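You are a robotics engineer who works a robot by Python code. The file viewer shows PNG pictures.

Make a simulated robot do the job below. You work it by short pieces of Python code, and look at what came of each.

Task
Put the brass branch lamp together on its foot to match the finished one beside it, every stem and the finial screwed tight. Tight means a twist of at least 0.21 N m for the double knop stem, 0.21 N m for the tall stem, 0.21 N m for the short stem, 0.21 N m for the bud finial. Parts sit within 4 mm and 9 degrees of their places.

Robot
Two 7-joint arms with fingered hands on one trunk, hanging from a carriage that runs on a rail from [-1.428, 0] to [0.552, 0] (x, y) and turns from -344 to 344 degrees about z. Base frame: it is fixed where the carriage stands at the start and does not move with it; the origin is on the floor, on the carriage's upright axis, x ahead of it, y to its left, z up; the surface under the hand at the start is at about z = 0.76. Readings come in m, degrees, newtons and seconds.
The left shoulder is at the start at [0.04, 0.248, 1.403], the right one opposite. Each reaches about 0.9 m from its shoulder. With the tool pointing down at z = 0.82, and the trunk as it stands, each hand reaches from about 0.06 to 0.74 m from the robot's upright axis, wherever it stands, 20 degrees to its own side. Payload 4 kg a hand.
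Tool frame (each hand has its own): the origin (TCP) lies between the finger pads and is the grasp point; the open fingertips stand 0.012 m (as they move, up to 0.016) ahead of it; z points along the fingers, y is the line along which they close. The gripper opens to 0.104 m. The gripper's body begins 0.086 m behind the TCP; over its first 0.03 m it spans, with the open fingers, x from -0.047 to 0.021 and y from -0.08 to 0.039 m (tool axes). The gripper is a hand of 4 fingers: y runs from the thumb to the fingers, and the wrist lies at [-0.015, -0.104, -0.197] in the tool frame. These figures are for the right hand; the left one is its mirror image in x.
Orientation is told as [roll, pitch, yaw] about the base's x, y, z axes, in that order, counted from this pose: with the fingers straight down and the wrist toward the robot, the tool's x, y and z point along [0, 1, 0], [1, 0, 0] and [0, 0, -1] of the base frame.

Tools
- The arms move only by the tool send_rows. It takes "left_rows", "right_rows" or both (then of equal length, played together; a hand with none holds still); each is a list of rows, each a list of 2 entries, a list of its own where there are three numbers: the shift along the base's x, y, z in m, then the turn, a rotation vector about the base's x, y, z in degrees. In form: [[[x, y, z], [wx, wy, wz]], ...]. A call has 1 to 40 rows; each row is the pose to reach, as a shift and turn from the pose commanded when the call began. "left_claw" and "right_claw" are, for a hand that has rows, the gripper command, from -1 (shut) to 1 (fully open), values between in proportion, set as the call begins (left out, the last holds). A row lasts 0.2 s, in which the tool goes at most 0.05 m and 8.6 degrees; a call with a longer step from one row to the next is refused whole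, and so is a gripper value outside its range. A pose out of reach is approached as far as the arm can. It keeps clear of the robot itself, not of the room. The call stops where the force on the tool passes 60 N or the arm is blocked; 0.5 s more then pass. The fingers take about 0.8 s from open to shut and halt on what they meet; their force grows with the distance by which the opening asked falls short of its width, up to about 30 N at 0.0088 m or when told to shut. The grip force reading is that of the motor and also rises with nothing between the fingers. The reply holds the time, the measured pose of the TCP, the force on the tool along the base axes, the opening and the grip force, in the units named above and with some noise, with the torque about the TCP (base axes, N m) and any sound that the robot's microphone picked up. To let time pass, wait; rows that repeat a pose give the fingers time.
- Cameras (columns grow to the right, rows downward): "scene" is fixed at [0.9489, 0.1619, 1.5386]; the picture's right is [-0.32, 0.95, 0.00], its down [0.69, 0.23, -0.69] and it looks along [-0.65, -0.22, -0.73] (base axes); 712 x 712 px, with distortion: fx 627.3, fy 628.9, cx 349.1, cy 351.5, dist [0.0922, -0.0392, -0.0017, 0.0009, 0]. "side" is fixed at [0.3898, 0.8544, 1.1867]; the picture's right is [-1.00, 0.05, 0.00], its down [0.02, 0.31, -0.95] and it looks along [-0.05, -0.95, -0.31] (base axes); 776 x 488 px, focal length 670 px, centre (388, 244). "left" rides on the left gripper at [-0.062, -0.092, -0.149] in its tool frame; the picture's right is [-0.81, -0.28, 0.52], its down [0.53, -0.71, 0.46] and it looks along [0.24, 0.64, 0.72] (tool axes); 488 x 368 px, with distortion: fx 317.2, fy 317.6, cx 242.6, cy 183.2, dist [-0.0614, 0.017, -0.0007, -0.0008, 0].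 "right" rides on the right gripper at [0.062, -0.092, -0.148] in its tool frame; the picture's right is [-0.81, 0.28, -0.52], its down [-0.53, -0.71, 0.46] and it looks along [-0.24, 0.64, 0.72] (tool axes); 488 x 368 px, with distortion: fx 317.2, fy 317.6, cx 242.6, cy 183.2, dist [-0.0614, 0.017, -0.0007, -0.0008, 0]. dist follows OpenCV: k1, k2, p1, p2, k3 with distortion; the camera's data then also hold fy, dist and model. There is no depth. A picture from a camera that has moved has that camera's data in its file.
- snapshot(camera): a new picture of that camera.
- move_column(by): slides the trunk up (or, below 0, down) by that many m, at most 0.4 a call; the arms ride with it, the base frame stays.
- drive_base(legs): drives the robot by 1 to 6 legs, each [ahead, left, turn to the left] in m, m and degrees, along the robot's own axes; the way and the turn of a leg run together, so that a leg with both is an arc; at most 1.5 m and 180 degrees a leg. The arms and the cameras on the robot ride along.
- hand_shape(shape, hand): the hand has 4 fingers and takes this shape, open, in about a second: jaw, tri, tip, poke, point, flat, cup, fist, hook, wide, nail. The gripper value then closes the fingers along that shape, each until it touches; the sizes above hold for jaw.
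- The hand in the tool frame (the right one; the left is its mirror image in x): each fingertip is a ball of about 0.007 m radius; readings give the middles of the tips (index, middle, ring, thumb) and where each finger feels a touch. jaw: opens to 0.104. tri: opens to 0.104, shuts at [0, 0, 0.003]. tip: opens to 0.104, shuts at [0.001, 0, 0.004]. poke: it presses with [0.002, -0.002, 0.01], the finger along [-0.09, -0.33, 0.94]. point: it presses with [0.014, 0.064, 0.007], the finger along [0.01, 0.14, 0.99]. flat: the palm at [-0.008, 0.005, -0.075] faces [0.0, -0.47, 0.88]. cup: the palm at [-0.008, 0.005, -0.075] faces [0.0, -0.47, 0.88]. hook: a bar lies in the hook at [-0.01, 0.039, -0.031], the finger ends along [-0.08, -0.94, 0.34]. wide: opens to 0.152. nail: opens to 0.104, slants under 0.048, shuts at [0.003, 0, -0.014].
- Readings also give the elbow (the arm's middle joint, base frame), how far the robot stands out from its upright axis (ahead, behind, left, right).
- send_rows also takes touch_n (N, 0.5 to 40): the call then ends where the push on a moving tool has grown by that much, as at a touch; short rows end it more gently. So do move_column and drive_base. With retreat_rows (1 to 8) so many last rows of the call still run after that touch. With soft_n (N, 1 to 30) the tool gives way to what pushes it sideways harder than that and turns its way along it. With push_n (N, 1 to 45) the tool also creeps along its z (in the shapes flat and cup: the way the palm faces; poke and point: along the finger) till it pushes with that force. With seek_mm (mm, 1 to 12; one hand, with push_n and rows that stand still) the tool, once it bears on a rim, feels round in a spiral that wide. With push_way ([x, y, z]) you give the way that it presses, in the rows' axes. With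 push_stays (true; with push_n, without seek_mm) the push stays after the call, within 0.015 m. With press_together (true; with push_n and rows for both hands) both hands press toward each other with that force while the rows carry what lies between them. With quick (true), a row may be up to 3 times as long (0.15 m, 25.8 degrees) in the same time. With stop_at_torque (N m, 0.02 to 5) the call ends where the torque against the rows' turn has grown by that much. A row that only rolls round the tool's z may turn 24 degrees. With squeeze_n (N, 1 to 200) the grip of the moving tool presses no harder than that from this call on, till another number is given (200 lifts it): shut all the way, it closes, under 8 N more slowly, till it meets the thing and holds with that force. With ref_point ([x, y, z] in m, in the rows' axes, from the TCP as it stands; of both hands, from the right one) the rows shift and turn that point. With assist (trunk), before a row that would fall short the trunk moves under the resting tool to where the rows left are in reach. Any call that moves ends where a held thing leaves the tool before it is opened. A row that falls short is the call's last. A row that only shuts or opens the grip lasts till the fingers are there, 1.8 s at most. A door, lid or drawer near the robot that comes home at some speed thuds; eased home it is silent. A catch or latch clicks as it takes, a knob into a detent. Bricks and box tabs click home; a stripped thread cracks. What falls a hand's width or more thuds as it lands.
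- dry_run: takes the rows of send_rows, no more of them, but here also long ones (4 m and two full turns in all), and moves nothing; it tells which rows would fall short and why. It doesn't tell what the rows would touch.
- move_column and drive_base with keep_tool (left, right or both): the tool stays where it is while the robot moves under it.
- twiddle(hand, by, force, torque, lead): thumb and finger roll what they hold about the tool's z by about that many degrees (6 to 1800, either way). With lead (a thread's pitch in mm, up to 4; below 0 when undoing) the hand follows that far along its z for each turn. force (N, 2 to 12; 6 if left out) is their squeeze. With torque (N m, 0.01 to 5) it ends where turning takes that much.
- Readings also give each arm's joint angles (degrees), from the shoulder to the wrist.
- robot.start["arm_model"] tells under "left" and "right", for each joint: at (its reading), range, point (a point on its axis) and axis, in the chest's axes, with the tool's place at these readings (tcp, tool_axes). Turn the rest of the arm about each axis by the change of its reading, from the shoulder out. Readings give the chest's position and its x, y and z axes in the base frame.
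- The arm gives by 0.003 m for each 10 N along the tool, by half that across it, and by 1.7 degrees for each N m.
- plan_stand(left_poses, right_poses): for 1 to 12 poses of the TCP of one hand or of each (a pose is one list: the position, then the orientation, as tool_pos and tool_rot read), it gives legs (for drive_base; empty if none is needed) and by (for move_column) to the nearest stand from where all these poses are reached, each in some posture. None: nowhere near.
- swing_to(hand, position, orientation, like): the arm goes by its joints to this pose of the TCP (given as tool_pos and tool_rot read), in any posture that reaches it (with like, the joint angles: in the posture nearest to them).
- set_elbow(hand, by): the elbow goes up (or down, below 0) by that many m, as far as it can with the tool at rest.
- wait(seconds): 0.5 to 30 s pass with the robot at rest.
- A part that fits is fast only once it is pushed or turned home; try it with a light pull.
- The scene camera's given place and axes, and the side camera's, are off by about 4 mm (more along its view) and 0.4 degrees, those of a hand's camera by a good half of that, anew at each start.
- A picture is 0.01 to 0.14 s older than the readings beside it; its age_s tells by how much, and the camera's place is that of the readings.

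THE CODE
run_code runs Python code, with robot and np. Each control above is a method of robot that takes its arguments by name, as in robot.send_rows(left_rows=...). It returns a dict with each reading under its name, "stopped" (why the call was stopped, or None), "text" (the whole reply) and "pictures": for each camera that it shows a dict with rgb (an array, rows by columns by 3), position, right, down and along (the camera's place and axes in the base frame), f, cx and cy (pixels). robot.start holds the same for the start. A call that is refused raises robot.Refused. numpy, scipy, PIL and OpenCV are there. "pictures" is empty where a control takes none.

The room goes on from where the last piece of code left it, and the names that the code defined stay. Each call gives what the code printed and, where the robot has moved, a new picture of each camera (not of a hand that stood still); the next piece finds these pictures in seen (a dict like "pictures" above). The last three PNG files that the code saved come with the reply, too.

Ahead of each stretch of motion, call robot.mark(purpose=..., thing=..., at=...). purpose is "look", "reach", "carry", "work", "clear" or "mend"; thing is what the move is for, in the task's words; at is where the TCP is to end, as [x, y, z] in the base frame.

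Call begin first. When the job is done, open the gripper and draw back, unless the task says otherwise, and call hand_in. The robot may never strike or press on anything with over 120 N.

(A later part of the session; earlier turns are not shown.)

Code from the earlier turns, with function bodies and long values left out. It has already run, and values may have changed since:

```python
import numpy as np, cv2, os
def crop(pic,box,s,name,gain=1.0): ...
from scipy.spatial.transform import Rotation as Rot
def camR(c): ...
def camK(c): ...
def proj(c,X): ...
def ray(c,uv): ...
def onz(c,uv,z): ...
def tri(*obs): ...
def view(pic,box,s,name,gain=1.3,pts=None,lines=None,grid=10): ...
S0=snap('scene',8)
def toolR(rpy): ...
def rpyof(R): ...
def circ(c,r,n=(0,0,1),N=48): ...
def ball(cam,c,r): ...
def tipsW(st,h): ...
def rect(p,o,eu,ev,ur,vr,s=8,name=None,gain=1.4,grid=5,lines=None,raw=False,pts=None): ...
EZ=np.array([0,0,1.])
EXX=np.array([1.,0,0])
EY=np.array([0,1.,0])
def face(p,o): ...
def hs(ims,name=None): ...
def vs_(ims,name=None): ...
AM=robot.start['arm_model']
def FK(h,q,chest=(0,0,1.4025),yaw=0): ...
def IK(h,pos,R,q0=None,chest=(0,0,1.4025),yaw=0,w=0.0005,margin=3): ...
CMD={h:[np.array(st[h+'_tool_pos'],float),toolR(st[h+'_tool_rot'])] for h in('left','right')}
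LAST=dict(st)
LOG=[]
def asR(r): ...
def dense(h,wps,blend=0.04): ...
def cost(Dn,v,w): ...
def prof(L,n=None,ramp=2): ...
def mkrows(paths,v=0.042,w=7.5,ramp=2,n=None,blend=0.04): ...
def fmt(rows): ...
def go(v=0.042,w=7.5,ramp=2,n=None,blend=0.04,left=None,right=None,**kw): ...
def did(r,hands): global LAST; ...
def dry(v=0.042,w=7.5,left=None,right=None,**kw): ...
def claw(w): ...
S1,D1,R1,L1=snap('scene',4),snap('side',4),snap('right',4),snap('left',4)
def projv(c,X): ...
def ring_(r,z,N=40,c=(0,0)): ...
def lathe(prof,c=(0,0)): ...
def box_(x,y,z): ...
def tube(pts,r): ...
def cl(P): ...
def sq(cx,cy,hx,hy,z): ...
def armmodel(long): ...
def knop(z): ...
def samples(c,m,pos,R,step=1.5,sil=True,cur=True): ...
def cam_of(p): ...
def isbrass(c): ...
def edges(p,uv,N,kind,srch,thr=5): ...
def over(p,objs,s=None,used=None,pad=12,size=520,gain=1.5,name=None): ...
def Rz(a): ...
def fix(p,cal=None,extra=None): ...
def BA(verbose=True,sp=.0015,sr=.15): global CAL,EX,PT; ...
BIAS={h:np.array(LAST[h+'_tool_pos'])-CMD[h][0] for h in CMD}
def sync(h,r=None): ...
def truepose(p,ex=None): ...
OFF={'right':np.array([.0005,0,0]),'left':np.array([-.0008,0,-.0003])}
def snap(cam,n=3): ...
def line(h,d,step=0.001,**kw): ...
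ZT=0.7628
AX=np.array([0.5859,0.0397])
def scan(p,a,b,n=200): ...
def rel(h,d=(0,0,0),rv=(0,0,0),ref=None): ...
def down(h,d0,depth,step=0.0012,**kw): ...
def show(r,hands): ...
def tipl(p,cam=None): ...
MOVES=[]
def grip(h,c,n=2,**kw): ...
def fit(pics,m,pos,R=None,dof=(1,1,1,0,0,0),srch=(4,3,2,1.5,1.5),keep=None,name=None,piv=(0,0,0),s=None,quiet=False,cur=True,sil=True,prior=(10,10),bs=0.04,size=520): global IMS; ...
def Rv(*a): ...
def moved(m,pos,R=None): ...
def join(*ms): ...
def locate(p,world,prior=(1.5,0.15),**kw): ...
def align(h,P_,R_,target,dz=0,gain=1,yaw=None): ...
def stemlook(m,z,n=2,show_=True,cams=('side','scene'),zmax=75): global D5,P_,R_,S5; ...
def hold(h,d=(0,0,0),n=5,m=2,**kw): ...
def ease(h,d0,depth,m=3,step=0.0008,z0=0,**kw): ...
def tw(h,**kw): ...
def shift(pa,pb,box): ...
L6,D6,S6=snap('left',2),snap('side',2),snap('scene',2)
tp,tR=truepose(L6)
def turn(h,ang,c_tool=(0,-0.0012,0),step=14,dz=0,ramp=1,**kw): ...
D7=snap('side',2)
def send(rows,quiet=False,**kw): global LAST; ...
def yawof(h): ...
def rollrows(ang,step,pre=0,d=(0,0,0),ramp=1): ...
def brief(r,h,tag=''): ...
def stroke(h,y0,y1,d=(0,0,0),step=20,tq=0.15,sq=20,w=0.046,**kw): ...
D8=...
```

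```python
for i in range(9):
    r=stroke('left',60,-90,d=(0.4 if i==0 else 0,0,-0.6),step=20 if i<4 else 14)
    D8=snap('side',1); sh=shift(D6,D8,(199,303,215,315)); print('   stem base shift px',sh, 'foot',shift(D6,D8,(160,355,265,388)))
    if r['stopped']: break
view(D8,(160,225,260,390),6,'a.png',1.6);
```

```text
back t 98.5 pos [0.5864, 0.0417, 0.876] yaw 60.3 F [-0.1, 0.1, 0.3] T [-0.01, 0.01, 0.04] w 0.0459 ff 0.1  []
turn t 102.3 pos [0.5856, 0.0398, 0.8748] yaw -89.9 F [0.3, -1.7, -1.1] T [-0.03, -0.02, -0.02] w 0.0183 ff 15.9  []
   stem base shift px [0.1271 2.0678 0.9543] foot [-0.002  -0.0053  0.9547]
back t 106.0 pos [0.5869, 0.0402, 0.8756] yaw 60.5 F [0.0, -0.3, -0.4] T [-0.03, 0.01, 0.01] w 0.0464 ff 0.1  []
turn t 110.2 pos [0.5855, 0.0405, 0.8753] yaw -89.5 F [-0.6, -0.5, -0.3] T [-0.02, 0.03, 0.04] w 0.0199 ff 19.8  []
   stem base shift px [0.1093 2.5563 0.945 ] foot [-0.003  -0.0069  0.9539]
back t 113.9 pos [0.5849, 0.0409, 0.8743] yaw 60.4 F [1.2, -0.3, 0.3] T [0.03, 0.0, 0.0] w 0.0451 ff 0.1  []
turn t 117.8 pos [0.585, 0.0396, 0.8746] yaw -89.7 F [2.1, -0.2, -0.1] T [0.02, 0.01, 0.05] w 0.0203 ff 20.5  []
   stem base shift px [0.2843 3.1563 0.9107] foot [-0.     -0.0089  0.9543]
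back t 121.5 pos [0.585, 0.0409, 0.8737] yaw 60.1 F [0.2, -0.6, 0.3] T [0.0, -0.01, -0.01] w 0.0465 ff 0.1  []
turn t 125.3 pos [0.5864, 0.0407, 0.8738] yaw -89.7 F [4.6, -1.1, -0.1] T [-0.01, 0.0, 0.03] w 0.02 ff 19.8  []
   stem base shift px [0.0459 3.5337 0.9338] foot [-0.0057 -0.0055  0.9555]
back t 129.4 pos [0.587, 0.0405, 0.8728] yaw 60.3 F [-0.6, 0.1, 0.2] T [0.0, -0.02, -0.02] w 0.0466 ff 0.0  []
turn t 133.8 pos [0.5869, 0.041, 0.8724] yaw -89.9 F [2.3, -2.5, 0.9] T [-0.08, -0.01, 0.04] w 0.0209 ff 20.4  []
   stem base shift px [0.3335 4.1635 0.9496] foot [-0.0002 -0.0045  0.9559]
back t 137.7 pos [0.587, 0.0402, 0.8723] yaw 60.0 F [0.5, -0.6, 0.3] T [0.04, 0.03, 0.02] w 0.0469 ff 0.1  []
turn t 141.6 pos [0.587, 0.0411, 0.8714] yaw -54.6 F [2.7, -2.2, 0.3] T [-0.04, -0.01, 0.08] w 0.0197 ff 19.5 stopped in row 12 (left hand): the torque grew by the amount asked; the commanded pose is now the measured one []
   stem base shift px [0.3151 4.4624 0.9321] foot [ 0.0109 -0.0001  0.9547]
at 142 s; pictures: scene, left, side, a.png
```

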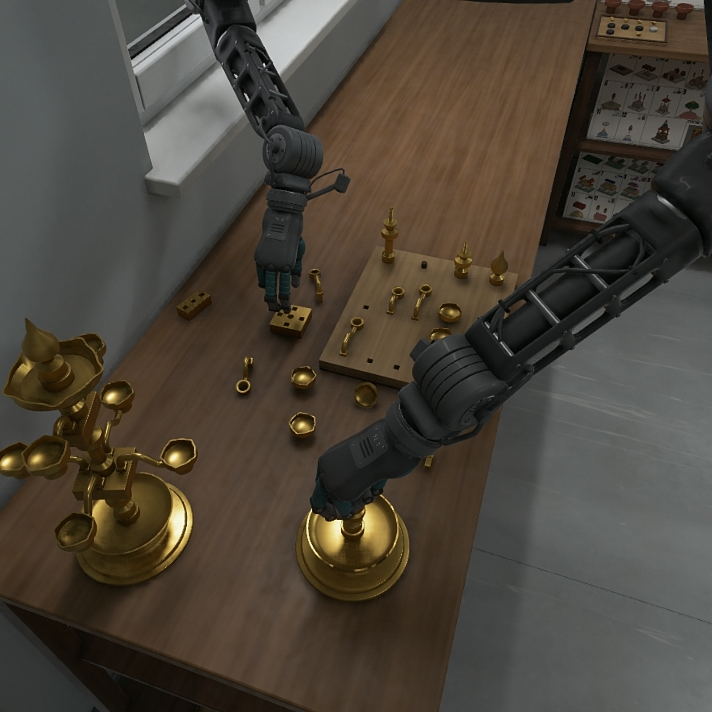

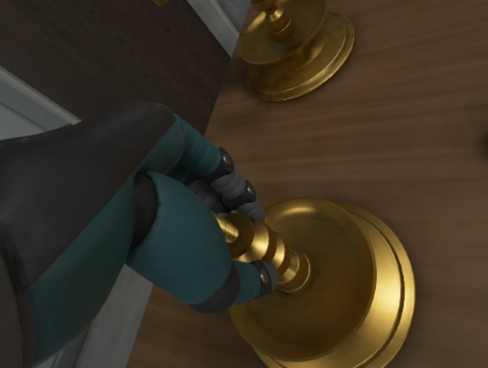

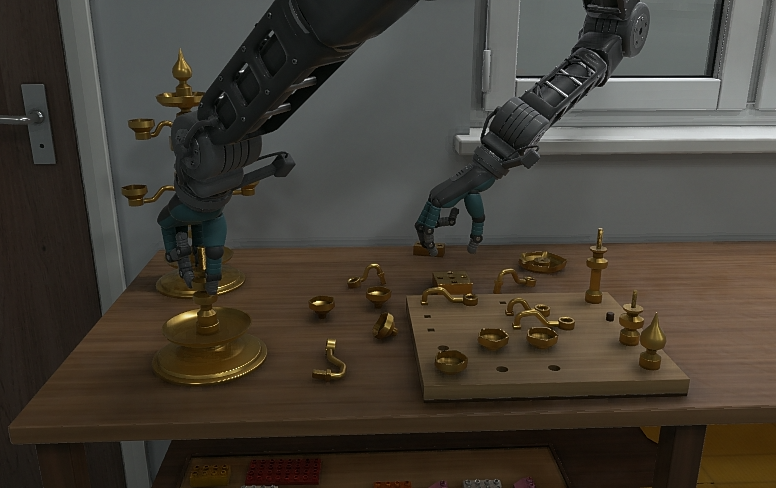

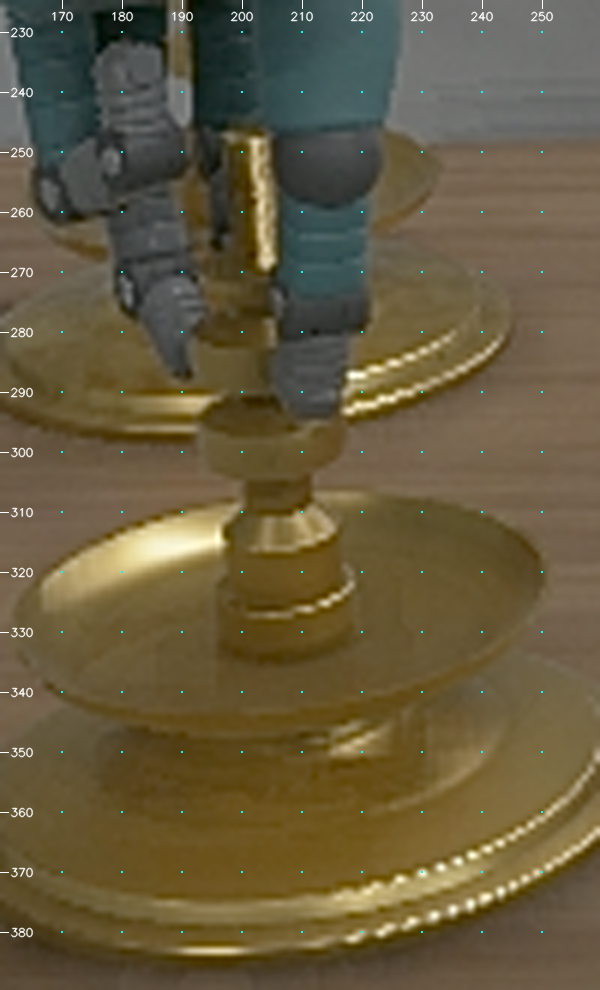

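```python
def tighten(h,goal=0.30,step=5,nmax=8,sq=28):
    T0=None
    for i in range(nmax):
        rows=np.zeros((2,6)); rows[:,5]=[-step/2,-step]
        r=send({h:rows},quiet=True,squeeze_n=sq,**{h+'_claw':-1}); brief(r,h,'tight')
        T=r[h+'_torque'][2]
        if T>=goal or r['stopped']: break
        if T>goal-0.07: step=min(step,3)
    return r
r=tighten('left',nmax=6)
D9=snap('side',2); print(shift(D8,D9,(199,308,215,320)),'foot',shift(D6,D9,(160,355,265,388)))
```

```text
tight t 142.5 pos [0.5872, 0.0413, 0.8713] yaw -59.4 F [1.4, -2.0, 0.2] T [-0.09, -0.01, 0.25] w 0.0183 ff 28.8  []
tight t 143.1 pos [0.5854, 0.0401, 0.8717] yaw -62.0 F [-0.1, -2.6, 0.0] T [-0.03, -0.03, 0.22] w 0.0182 ff 27.9  []
tight t 143.9 pos [0.5857, 0.0403, 0.8718] yaw -65.1 F [0.0, -2.6, 0.1] T [-0.07, -0.04, 0.29] w 0.0174 ff 28.7  []
tight t 144.6 pos [0.5858, 0.0401, 0.8716] yaw -68.1 F [-2.2, -0.8, 1.8] T [-0.05, -0.04, 0.37] w 0.0174 ff 27.8  []
[0.0226 0.0142 1.0175] foot [ 0.0157 -0.      0.9556]
at 145 s; pictures: scene, left, side
```

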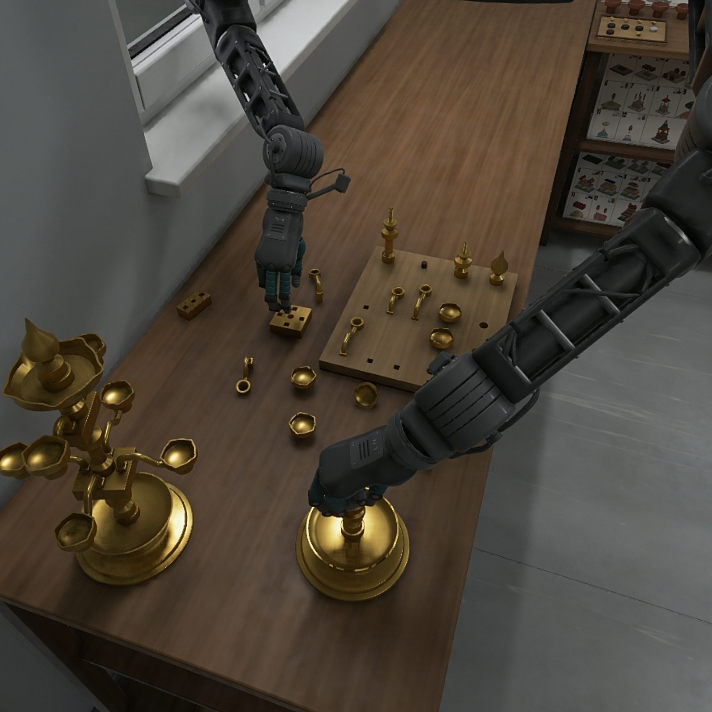

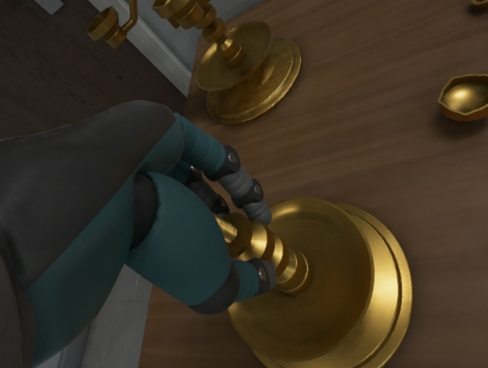

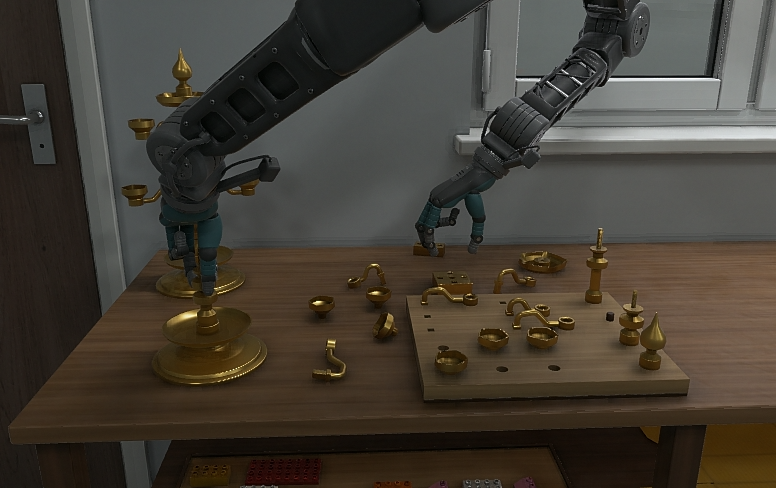

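```python
def best_ik(h,pos,R,chest=(0,0,1.4025),yaw=0,q0=None):
    out=[]
    for q in ([q0] if q0 is not None else [])+[AM[h]['at'],[30,10,-45,60,0,-60,90],[30,10,-45,60,0,-60,-90]]:
        q_,e,er,pts=IK(h,np.array(pos),R,q0=q,chest=chest,yaw=yaw); out.append((e+er/500,q_,e,er,pts))
        if e<1e-4 and er<.1: break
    _,q_,e,er,pts=min(out,key=lambda o:o[0]); return f'{np.round(q_)} e {e:.4f} {er:.1f} elbow {np.round(pts[3],3)}'
def sock(phi,r,z): return np.r_[AX+r*np.array([np.cos(np.radians(phi)),np.sin(np.radians(phi))]),z]
for ch,yw in [((0,0,1.4025),0),((0.1,0,1.4025),0),((0.0,0,1.4025),20),((0.15,0,1.45),20)]:
    print(ch,yw)
    print(' R phi20 psi-70',best_ik('right',sock(20,.04,.93),toolR([0,0,-70]),ch,yw))
    print(' R phi200 up psi-70',best_ik('right',sock(200,.032,1.04),toolR([0,0,-70]),ch,yw))
    print(' R phi20 psi110',best_ik('right',sock(20,.04,.93),toolR([0,0,110]),ch,yw))
    u=np.array([np.cos(np.radians(110)),np.sin(np.radians(110)),0]); RE=np.c_[-u,-EZ,np.cross(-u,-EZ)]
    print(' R flat',best_ik('right',sock(110,.071,.91),RE,ch,yw,q0=[30,0,-45,60,0,-50,-150]))
    print(' R pick A +90',best_ik('right',[.27,-.075,.812],toolR([0,0,90]),ch,yw))
    print(' L pick D -62',best_ik('left',[.14,-.177,.80],toolR([0,0,-62]),ch,yw))
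PD,RD=fit([S0,D1,L1],'long',[0.157,-0.168,0.778],Rz(208)@Rv(0,12,0),dof=(1,1,1,1,1,1),piv=(35,0,8),srch=(8,6,4,3,2,1.5,1.5)); A=hs(IMS)
PS,RS=fit([S0,D1],'sarm',[0.352,-0.222,0.778],Rz(20)@Rv(0,17,0),dof=(1,1,1,1,1,1),piv=(25,0,8),srch=(6,4,3,2,1.5,1.5)); B=hs(IMS)
PE,RE_=fit([S0,D1],'long',[0.4305,0.105,0.768],np.c_[-EY,EZ,-EXX]@Rv(0,0,5),dof=(1,1,1,1,1,1),piv=(35,0,8),srch=(4,3,2,1.5,1.5),cur=False); C=hs(IMS)
print(RE_)
vs_([A,B,C],'a.png');
```

```text
(0, 0, 1.4025) 0
 R phi20 psi-70 [ 62. -20. -90.  24.  37. -83. 124.] e 0.0211 6.4 elbow [ 0.301 -0.108  1.266]
 R phi200 up psi-70 [  65.   -6.  -82.   60.   36. -112.  130.] e 0.0000 0.0 elbow [ 0.332 -0.183  1.272]
 R phi20 psi110 [  61.  -15.  -19.   10.   48.  -70. -103.] e 0.0202 6.0 elbow [ 0.325 -0.153  1.275]
 R flat [  15.   -4.  -50.   69.  -29.  -38. -131.] e 0.0000 0.0 elbow [ 0.14  -0.201  1.096]
 R pick A +90 [-13.  23. -30. 103.  47. -63. -68.] e 0.0000 0.0 elbow [-0.004 -0.36   1.1  ]
 L pick D -62 [-14.   3. -65.  89. -15. -44.   7.] e 0.0000 0.0 elbow [-0.025  0.239  1.083]
(0.1, 0, 1.4025) 0
 R phi20 psi-70 [  40.  -20.  -52.   45.  -12. -104.  118.] e 0.0000 0.0 elbow [ 0.343 -0.115  1.186]
 R phi200 up psi-70 [  76.   -0. -101.   83.   61. -112.  155.] e 0.0000 0.0 elbow [ 0.453 -0.218  1.316]
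 R phi20 psi110 [ 36. -13. -18.  52.  38. -88. -89.] e 0.0000 0.0 elbow [ 0.347 -0.169  1.163]
 R flat [   3.    2.  -56.   84.  -37.  -45. -125.] e 0.0000 0.0 elbow [ 0.175 -0.233  1.079]
 R pick A +90 [-19.  38. -44. 113.  43. -47. -55.] e 0.0000 0.0 elbow [ 0.075 -0.431  1.141]
 L pick D -62 [-24.   5. -70.  90. -31. -42.  17.] e 0.0000 0.0 elbow [0.017 0.248 1.101]
(0.0, 0, 1.4025) 20
 R phi20 psi-70 [  38.  -12.  -16.   48.  -34. -100.  107.] e 0.0000 0.0 elbow [ 0.303 -0.076  1.172]
 R phi200 up psi-70 [  22.  -20.   -9.   86.  -56. -112.   85.] e 0.0033 1.5 elbow [ 0.217 -0.062  1.133]
 R phi20 psi110 [ 39.   4.  -4.  49.  43. -88. -91.] e 0.0000 0.0 elbow [ 0.345 -0.16   1.171]
 R flat [   4.    9.  -38.   86.  -32.  -46. -124.] e 0.0000 0.0 elbow [ 0.176 -0.234  1.081]
 R pick A +90 [-23.  47. -34. 112.  49. -36. -45.] e 0.0000 0.0 elbow [ 0.136 -0.453  1.175]
 L pick D -62 [-10.   1. -74.  85.  -4. -44.  -9.] e 0.0000 0.0 elbow [-0.085  0.208  1.081]
(0.15, 0, 1.45) 20
 R phi20 psi-70 [  11.  -16.  -20.   75.  -46. -104.  108.] e 0.0000 0.0 elbow [ 0.319 -0.097  1.152]
 R phi200 up psi-70 [  -5.  -20.  -25.  106.  -61. -112.   92.] e 0.0055 3.1 elbow [ 0.231 -0.104  1.148]
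 R phi20 psi110 [ 12.   9. -15.  84.  48. -84. -78.] e 0.0000 0.0 elbow [ 0.376 -0.229  1.141]
 R flat [  -5.   13.  -55.   90.  -50.  -54. -101.] e 0.0000 0.0 elbow [ 0.281 -0.269  1.128]
 R pick A +90 [-22.  49. -59. 109.   3. -20.  -2.] e 0.0000 0.0 elbow [ 0.28  -0.457  1.227]
 L pick D -62 [-27.   6. -73.  80. -26. -31.  -1.] e 0.0000 0.0 elbow [-0.033  0.205  1.157]
fit pos [ 0.1568 -0.1668  0.7774] rpy [   1.2   12.8 -150.4] n [85, 134, 184] bias [-0.22 -0.11 -0.21] med 0.27 sd [0.11 0.13 0.16 0.49 0.41 0.26]
fit pos [ 0.3482 -0.2189  0.7773] rpy [-2.3 15.  13.1] n [103, 120] bias [-0.05  0.04] med 0.25 sd [0.18 0.22 0.23 1.07 0.6  0.54]
fit pos [0.4324 0.1047 0.7683] rpy [ 98.2  -3.9 -91. ] n [134, 125] bias [-0.27 -0.04] med 0.27 sd [0.13 0.21 0.23 0.39 0.68 0.3 ]
[[-0.0174 -0.1417 -0.9898]
 [-0.9976  0.0693  0.0076]
 [ 0.0675  0.9875 -0.1425]]
at 145 s; pictures: a.png
```

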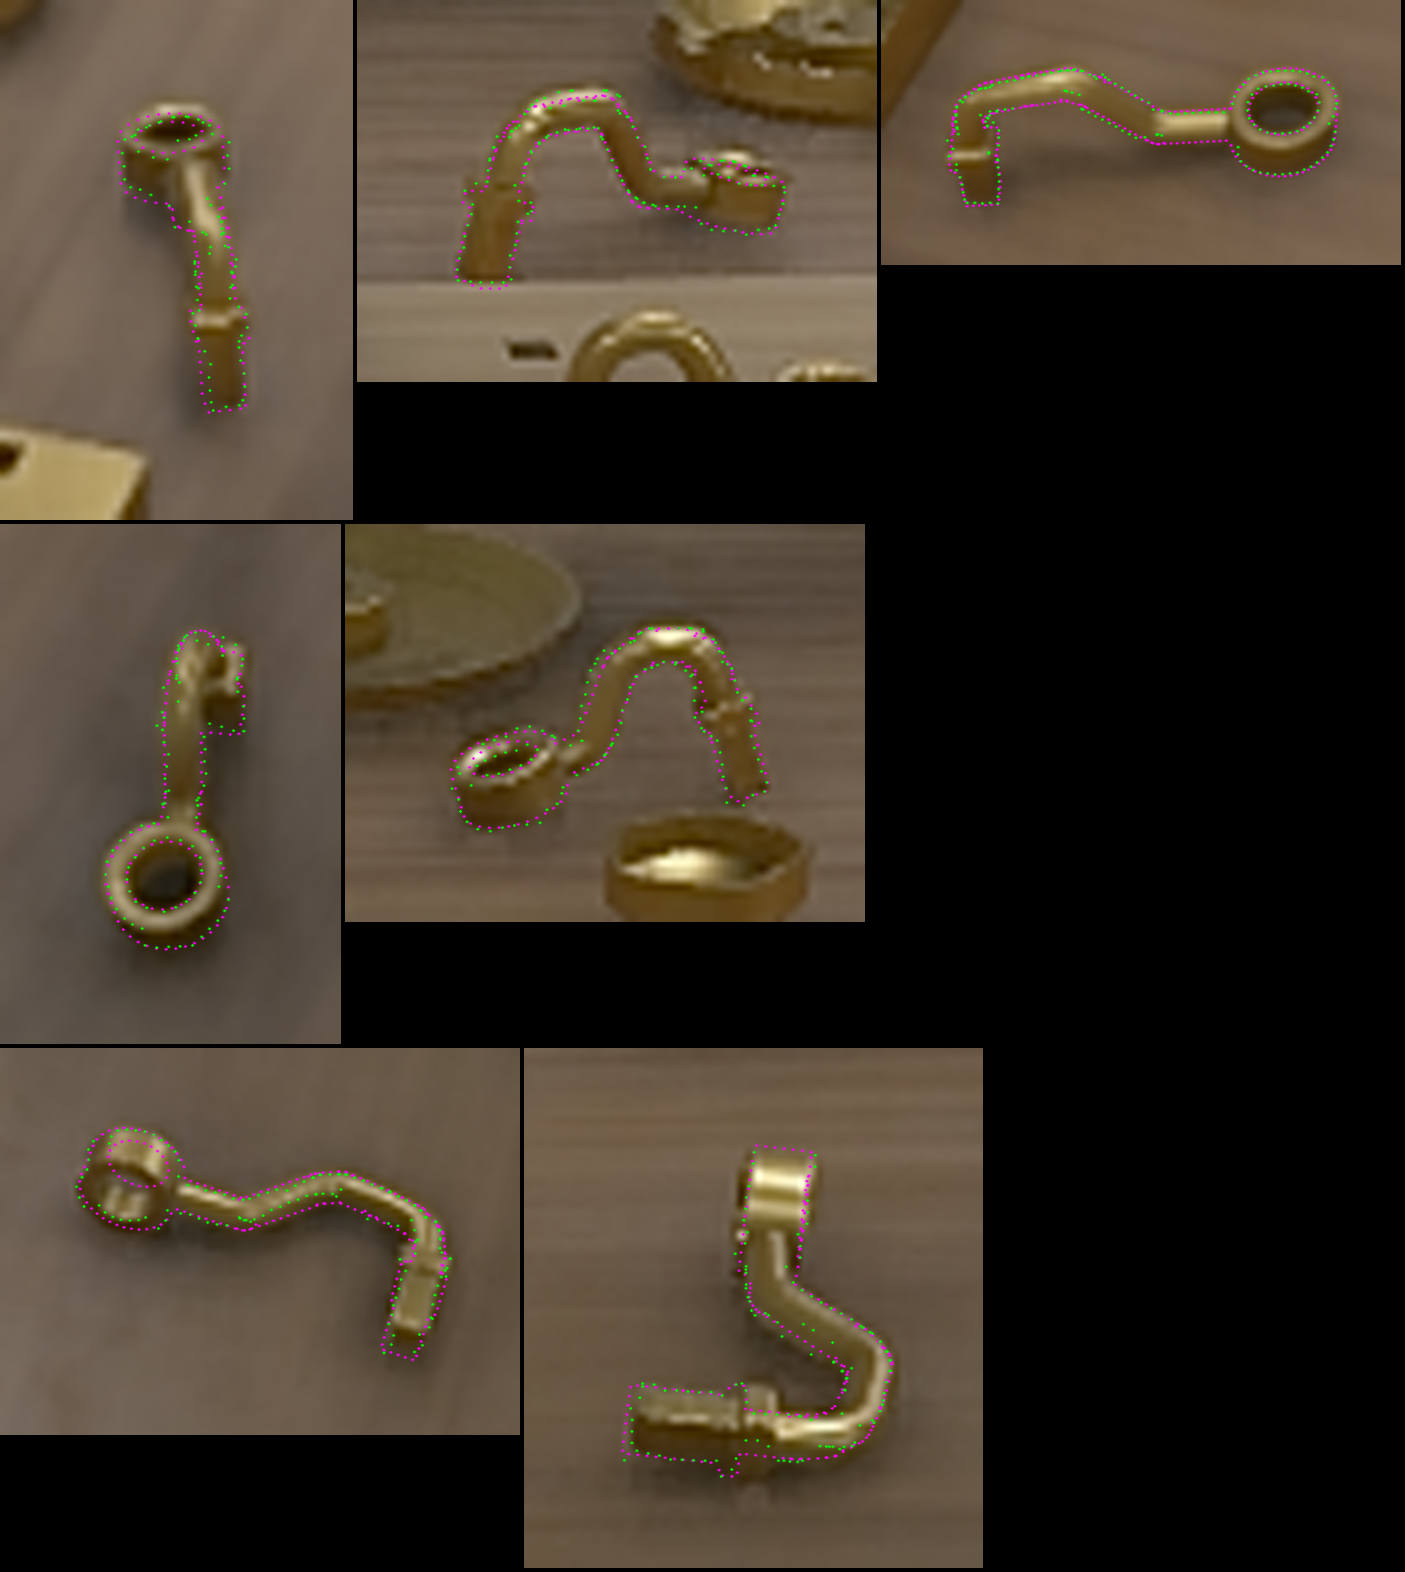

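```python
R5=snap('right',3)
PH,RH=fit([S1,D1],'hub',np.r_[PT['hubc'][:2],ZT],Rz(2.3),dof=(1,1,0,0,0,1))
Ph,Rh=fit([R5],'hub',PH,RH,dof=(1,1,0,0,0,1),srch=(6,4,3,2,1.5),name='a.png')
def tcp_for(h,Ptrue,R): return (np.array(Ptrue)-OFF[h],R)
robot.mark(purpose='clear',thing='double knop stem',at=[0.15,0.10,0.90])
r=grip('left',claw(0.05),n=1,quiet=True)
robot.mark(purpose='reach',thing='square hub',at=[0.23,-0.194,0.778])
tgt=np.r_[Ph[:2]+[0.0006,0],ZT+0.011+0.0038]
r=go(left=[([0.587,0.04,0.955],None,0.025),([0.35,0.10,0.95],[0,0,-80]),([0.15,0.10,0.90],[0,0,-90])],right=[tcp_for('right',tgt,toolR([0,0,2.3]))],right_claw=claw(0.078),left_claw=claw(0.03))
R5,D5=snap('right',2),snap('side',2)
Ph,Rh=fit([R5],'hub',Ph,RH,dof=(1,1,0,0,0,1),srch=(6,4,3,2,1.5)); tp,tR=truepose(R5); print(tp+R5['tips']@tR.T)
hs([IMS[0],view(D5,(405,215,505,305),7,None,1.6,lines=tipl(R5,cam_of(D5)))],'b.png');
```

```text
fit pos [ 0.2299 -0.1938  0.7628] rpy [0.  0.  2.3] n [215, 174] bias [0.11 0.08] med 0.16 sd [0.13 0.12 0.31]
fit pos [ 0.23   -0.1952  0.7628] rpy [0.  0.  1.8] n [509] bias [0.09] med 0.14 sd [0.04 0.04 0.09]
t 149.6 stopped: None
  left pos [0.1472, 0.1003, 0.8964] rot [0.8, 0.5, -90.1] d(mm) [-2.8  0.3 -3.6] F [-0.2, 0.4, -0.1] T [0.0, 0.07, 0.0] w 0.0291 ff 0.0
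    q [42.1, 60.2, -112.0, 131.6, 21.4, -30.5, 3.4] elbow [0.1566, 0.514, 1.2602] tips [[-0.0092, 0.0218, 0.0038], [0.0086, 0.0229, 0.0035], [0.0247, -0.0072, -0.054], [-0.0001, -0.0232, 0.0029]]
  right pos [0.2293, -0.1943, 0.7759] rot [0.1, -0.3, 2.4] d(mm) [-0.8  0.9 -1.7] F [-0.2, 0.0, 0.4] T [-0.03, 0.01, 0.02] w 0.0796 ff 0.0
    q [-35.1, 33.1, -31.5, 109.8, -32.2, -39.1, 64.0] elbow [-0.0987, -0.41, 1.1545] tips [[0.0086, 0.0461, 0.0042], [-0.0091, 0.0454, 0.0042], [-0.0242, -0.0063, -0.0549], [-0.0003, -0.047, 0.0026]]
fit pos [ 0.2294 -0.1947  0.7628] rpy [0. 0. 2.] n [424] bias [0.06] med 0.19 sd [0.05 0.04 0.11]
[[ 0.2763 -0.1846  0.7737]
 [ 0.2763 -0.2024  0.7736]
 [ 0.225  -0.2197  0.8324]
 [ 0.1836 -0.1974  0.7748]]
at 150 s; pictures: scene, right, left, side, a.png, b.png
```

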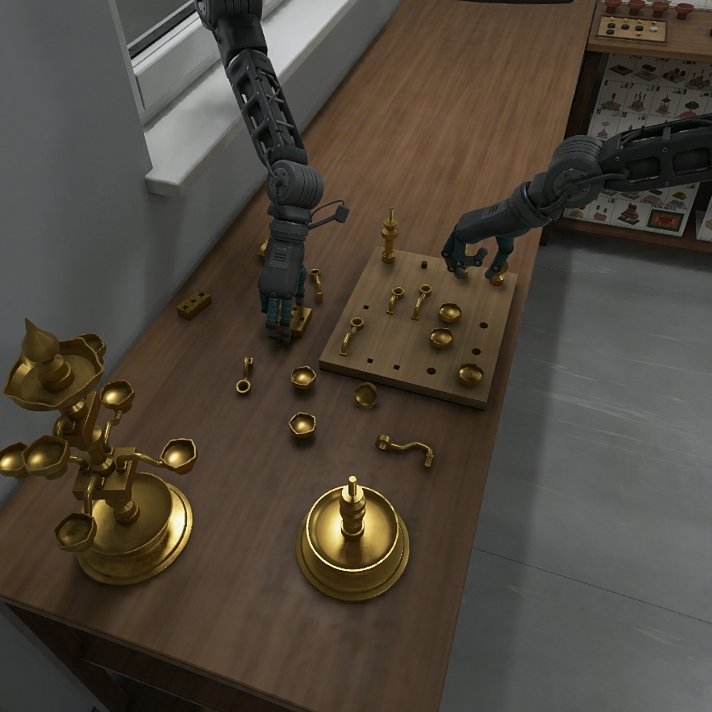

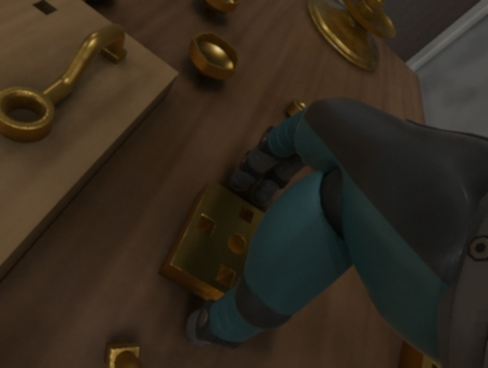

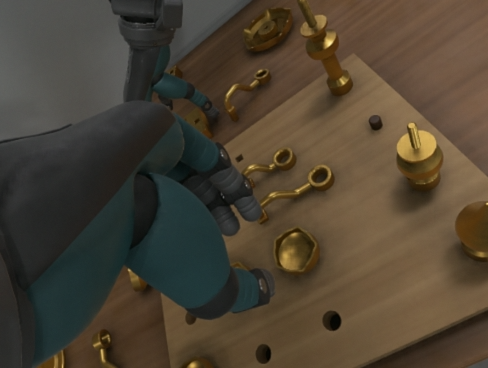

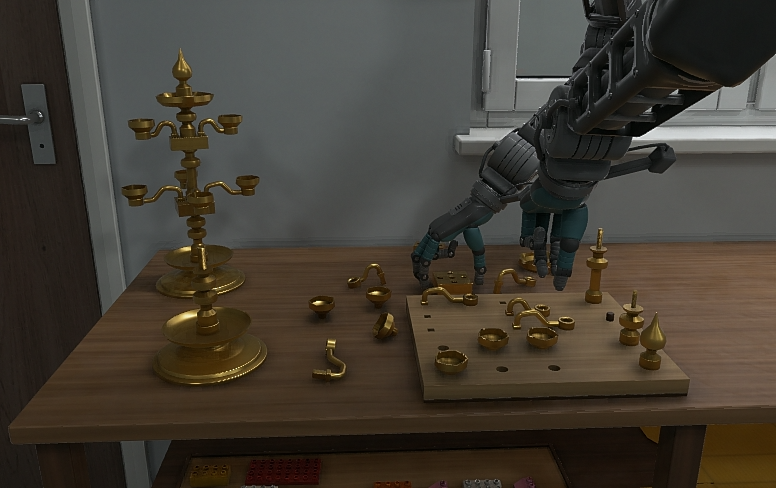

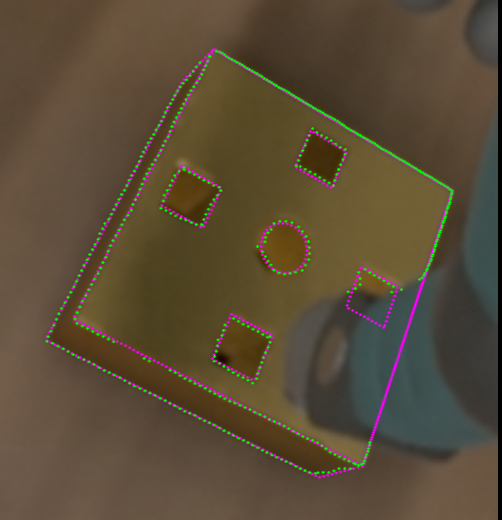

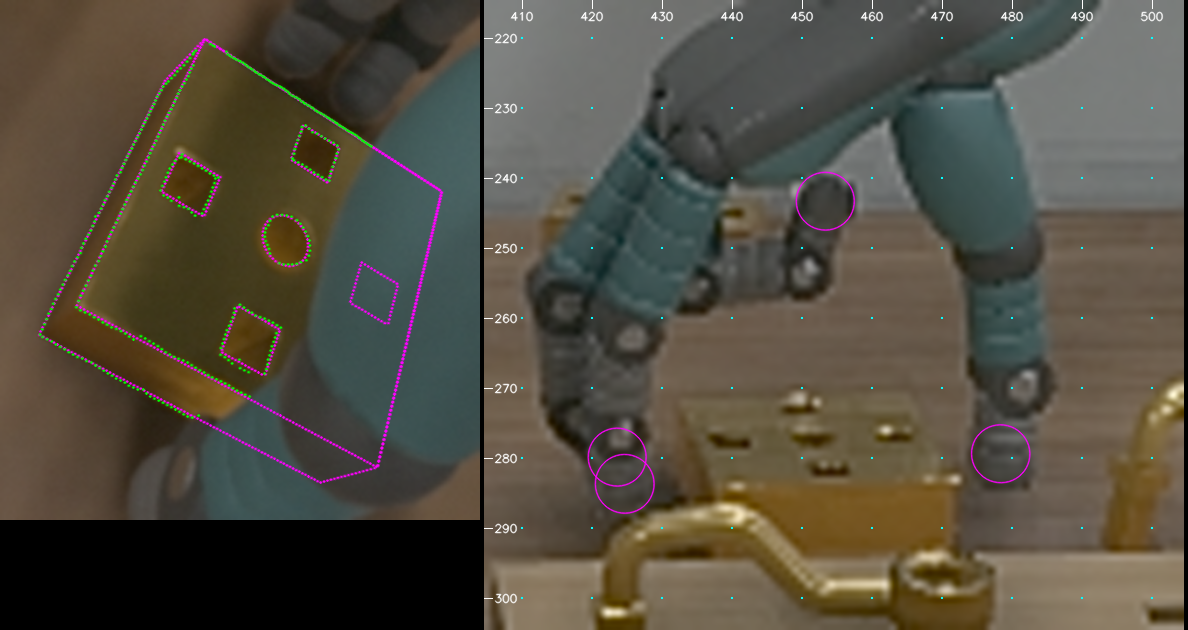

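```python
r=grip('right',-1,n=3,squeeze_n=25)
robot.mark(purpose='carry',thing='square hub',at=[0.586,0.038,0.935])
r=go(right=[([0.233,-0.195,0.83],None,0.025),([0.42,-0.09,0.92],[0,0,12]),([0.586,0.038,0.96],[0,0,20],0.02),([0.586,0.038,0.9375],[0,0,20])],v=0.038)
R6,D6,S6=snap('right',3),snap('side',3),snap('scene',3)
tp,tR=truepose(R6)
Ph,Rh=fit([R6],'hub',tp+[-.001,0,-.0148],Rz(20),dof=(1,1,1,1,1,1),srch=(6,4,3,2,1.5),piv=(0,0,9)); A=IMS[0]
P_,R_=fit([D6,S6],'hub',Ph,Rh,dof=(1,1,1,1,1,1),srch=(4,3,2,1.5),piv=(0,0,9),keep=lambda n,X,uv:np.abs(X[:,:2]).max(1)>26)
hs([A]+IMS,'a.png')
o=np.r_[AX,0.9165]
rect(D6,o,face(D6,o),EZ,(-60,60),(-45,45),9,'b.png');
```

```text
t 151.6 stopped: None
  right pos [0.2293, -0.1941, 0.7758] rot [0.1, -0.2, 2.4] d(mm) [-0.8  1.1 -1.8] F [-0.4, 0.3, 0.4] T [0.01, 0.03, 0.04] w 0.0475 ff 25.4
    q [-35.1, 33.2, -31.6, 109.7, -32.0, -39.2, 63.9] elbow [-0.0987, -0.41, 1.1545] tips [[0.0083, 0.0319, 0.0043], [-0.0088, 0.0325, 0.0034], [-0.0245, -0.0074, -0.061], [0.0, -0.035, 0.0029]]
  | left_mean force: [-0.02, 0.26, 0.11]
  | right_mean force: [0.47, 0.14, -0.04]
  | right_touch: [[0.0077, 0.0278, 0.0045], [-0.0088, 0.027, 0.0046], -, [-0.0003, -0.0309, 0.0029]]
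t 155.3 stopped: None
  right pos [0.5831, 0.039, 0.9364] rot [0.0, 0.0, 20.1] d(mm) [-2.9  1.  -1.1] F [0.7, 0.0, -2.1] T [0.0, -0.01, -0.03] w 0.0459 ff 25.2
    q [31.1, 3.2, -46.8, 74.2, 8.5, -60.4, 26.9] elbow [0.2294, -0.2448, 1.1356] tips [[0.0093, 0.0307, 0.0038], [-0.0088, 0.031, 0.004], [-0.0255, -0.0036, -0.0662], [-0.0013, -0.0352, 0.0034]]
  | right_touch: [[0.009, 0.0269, 0.0043], [-0.0089, 0.0273, 0.003], -, [-0.0009, -0.0313, 0.0035]]
fit pos [0.5852 0.0365 0.9212] rpy [ 1.   1.7 21.3] n [321] bias [0.2] med 0.27 sd [0.29 0.1  0.41 0.34 0.28 0.18]
fit pos [0.5823 0.0366 0.9202] rpy [-1.1  0.2 20.8] n [153, 128] bias [ 0.   -0.18] med 0.17 sd [0.14 0.1  0.11 0.23 0.3  0.22]
at 155 s; pictures: scene, right, side, a.png, b.png
```

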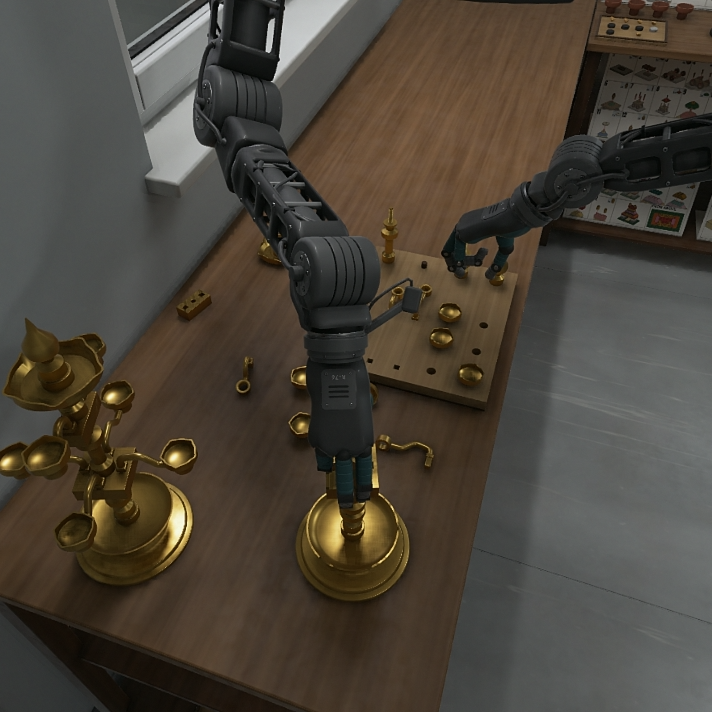

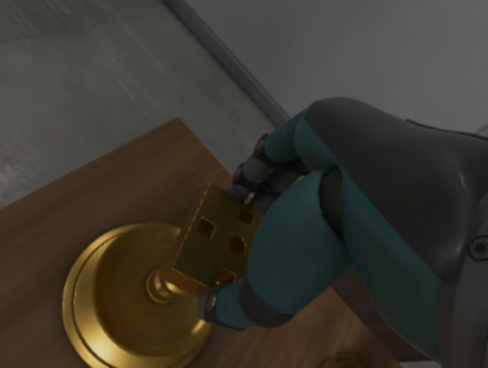

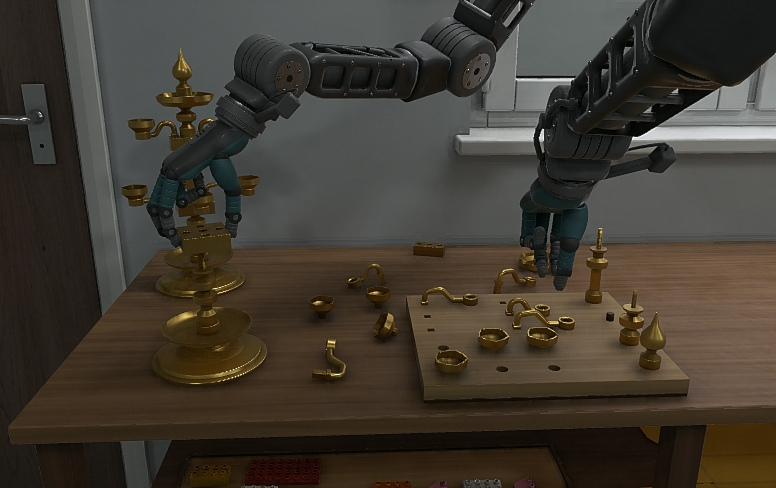

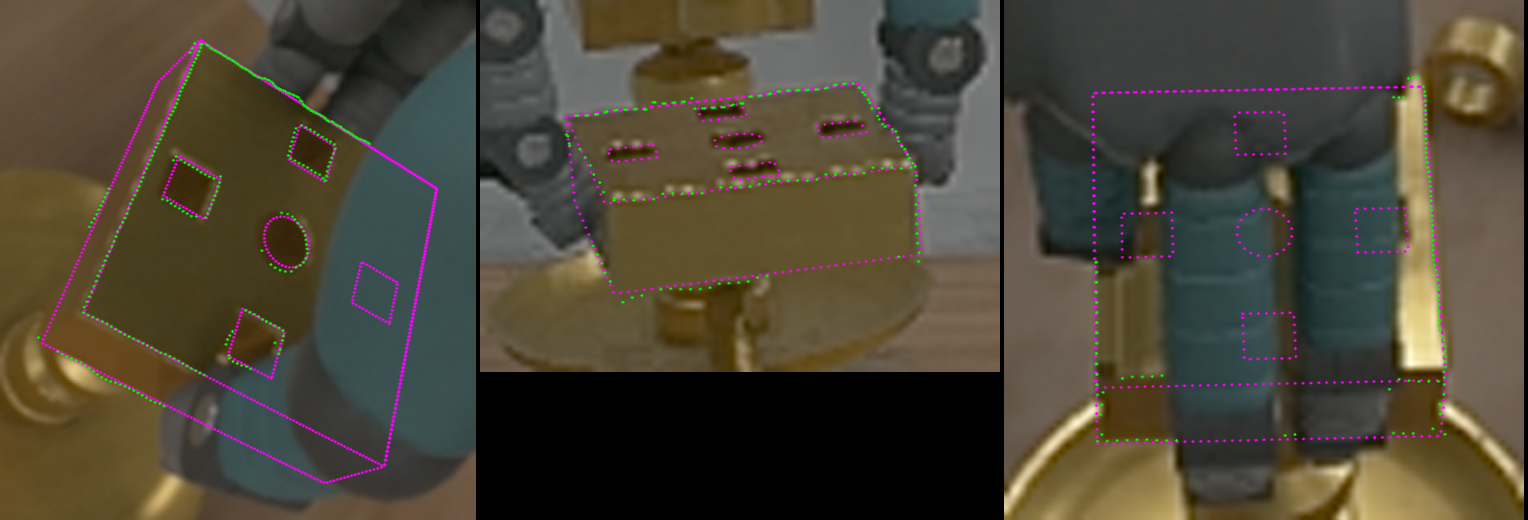

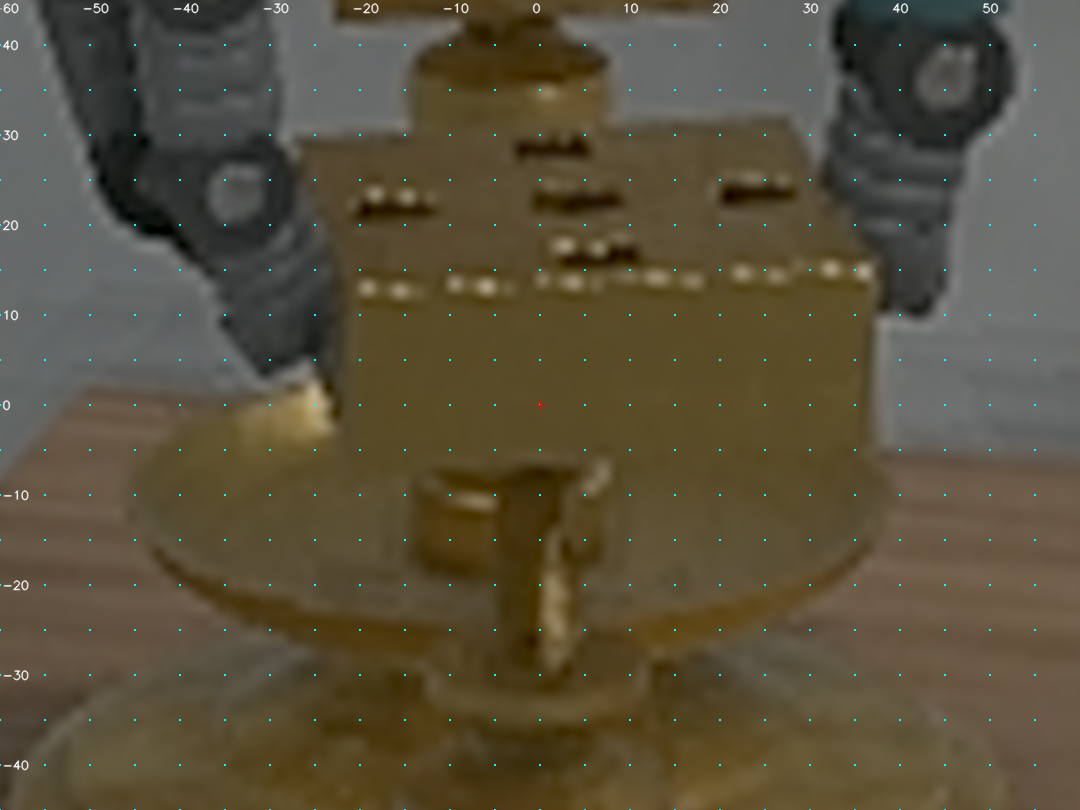

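```python
AX=np.array([0.5862,0.0398])
def settle(h,wp,n=2,v=0.003,w=2.5,**kw):
    rows=mkrows({h:[wp]},v,w,ramp=1)[h]; return send({h:np.vstack([rows]+[rows[-1:]]*n)},**kw)
r=settle('right',align('right',P_,Rz(20.9)@Rv(0,0.6,0),AX,dz=-1,yaw=20),quiet=True); brief(r,'right')
R6,D6,S6=snap('right',2),snap('side',3),snap('scene',3)
P_,R_=fit([D6,S6],'hub',np.r_[AX,0.919],Rz(20),dof=(1,1,1,1,1,1),srch=(4,3,2,1.5),piv=(0,0,9),keep=lambda n,X,uv:np.abs(X[:,:2]).max(1)>26,name='a.png'); print((P_[:2]-AX)*1000)
```

```text
move mm [ 3.7  3.1 -1. ] turn [ 0.2 -0.6 -0.9]
 t 156.5 pos [0.5881, 0.0421, 0.9341] yaw 19.1 F [1.1, -1.1, -6.0] T [-0.04, 0.0, 0.0] w 0.0455 ff 24.6  []
fit pos [0.5858 0.0398 0.9175] rpy [-1.6 -1.1 20.2] n [160, 135] bias [ 0.07 -0.12] med 0.21 sd [0.15 0.1  0.11 0.23 0.32 0.25]
[-0.3765  0.0264]
at 157 s; pictures: scene, right, side, a.png
```

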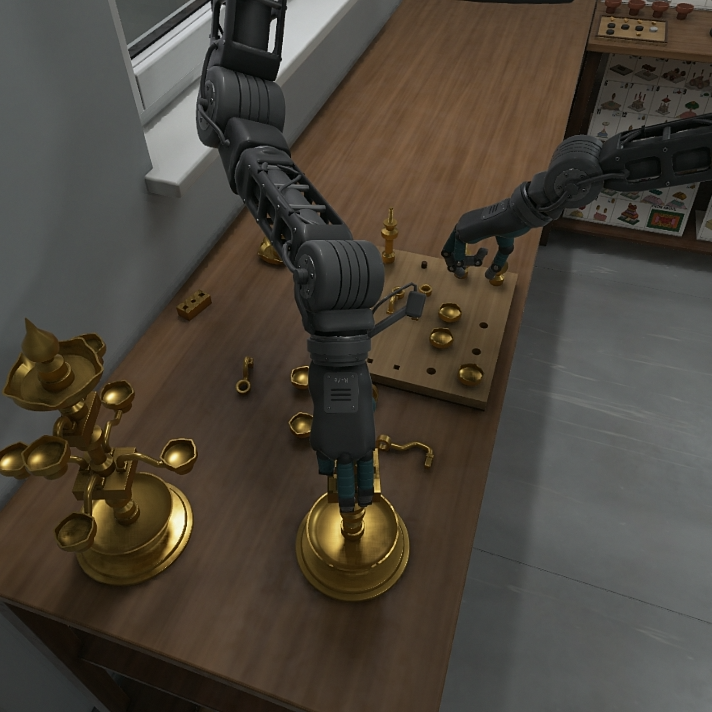

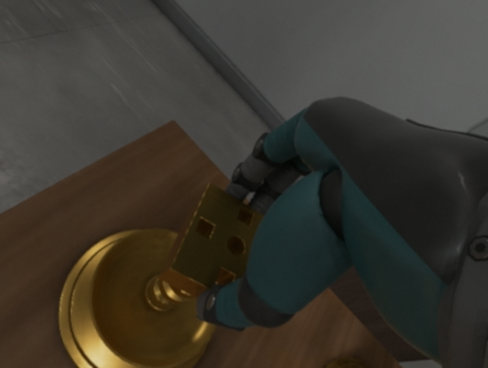

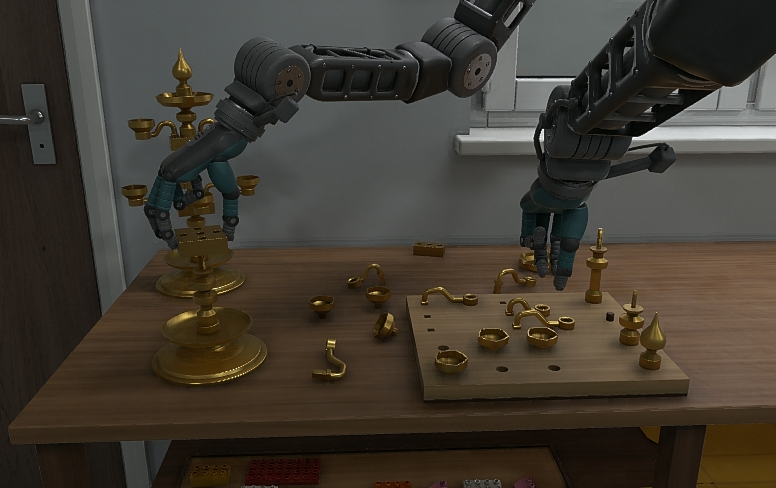

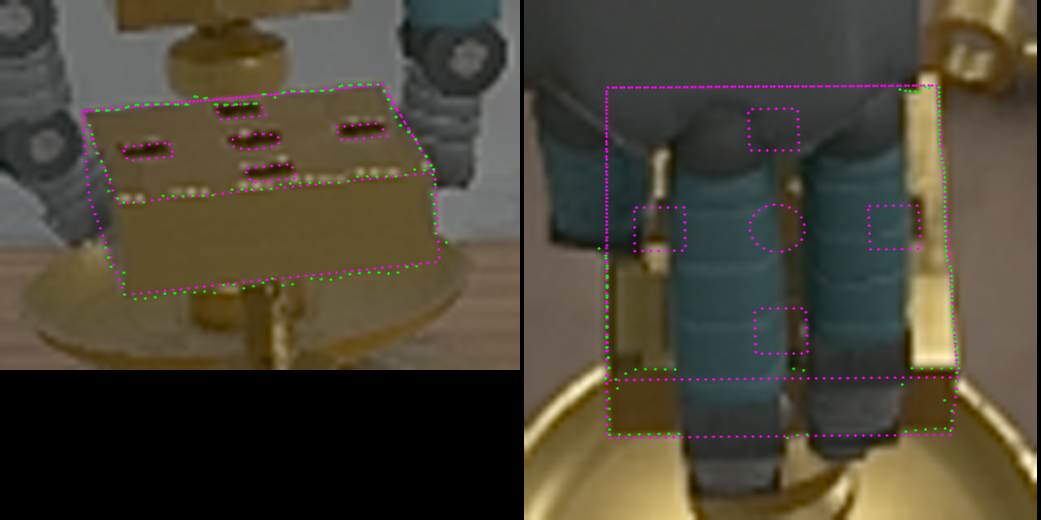

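```python
r=ease('right',(0.3,0),35,m=1,step=0.002,touch_n=6)
D6=snap('side',2); R6=snap('right',1)
hs([view(D6,(150,225,255,335),6,None,1.5),view(R6,(140,160,300,330),4,None,1.7)],'a.png');
```

```text
t 160.8 stopped: stopped in row 19 (right hand): the force on the tool changed by as much as was asked; the commanded pose now lies on the row's line, as far along as the tool got
  right pos [0.5882, 0.0422, 0.9062] rot [0.1, -0.9, 19.1] d(mm) [-1.8  1.1 -1.1] F [-1.6, -1.5, -3.6] T [-0.02, 0.02, -0.01] w 0.045 ff 25.0
    q [30.8, 1.3, -47.1, 67.9, 5.9, -54.7, 28.4] elbow [0.2219, -0.2351, 1.1336] tips [[0.0088, 0.0301, 0.0038], [-0.0094, 0.03, 0.0047], [-0.0255, -0.0036, -0.0662], [0.0013, -0.0368, 0.0033]]
  | right_touch: [[0.0088, 0.0259, 0.0034], [-0.009, 0.0263, 0.0032], -, [0.0005, -0.0319, 0.0034]]
at 161 s; pictures: scene, right, side, a.png
```

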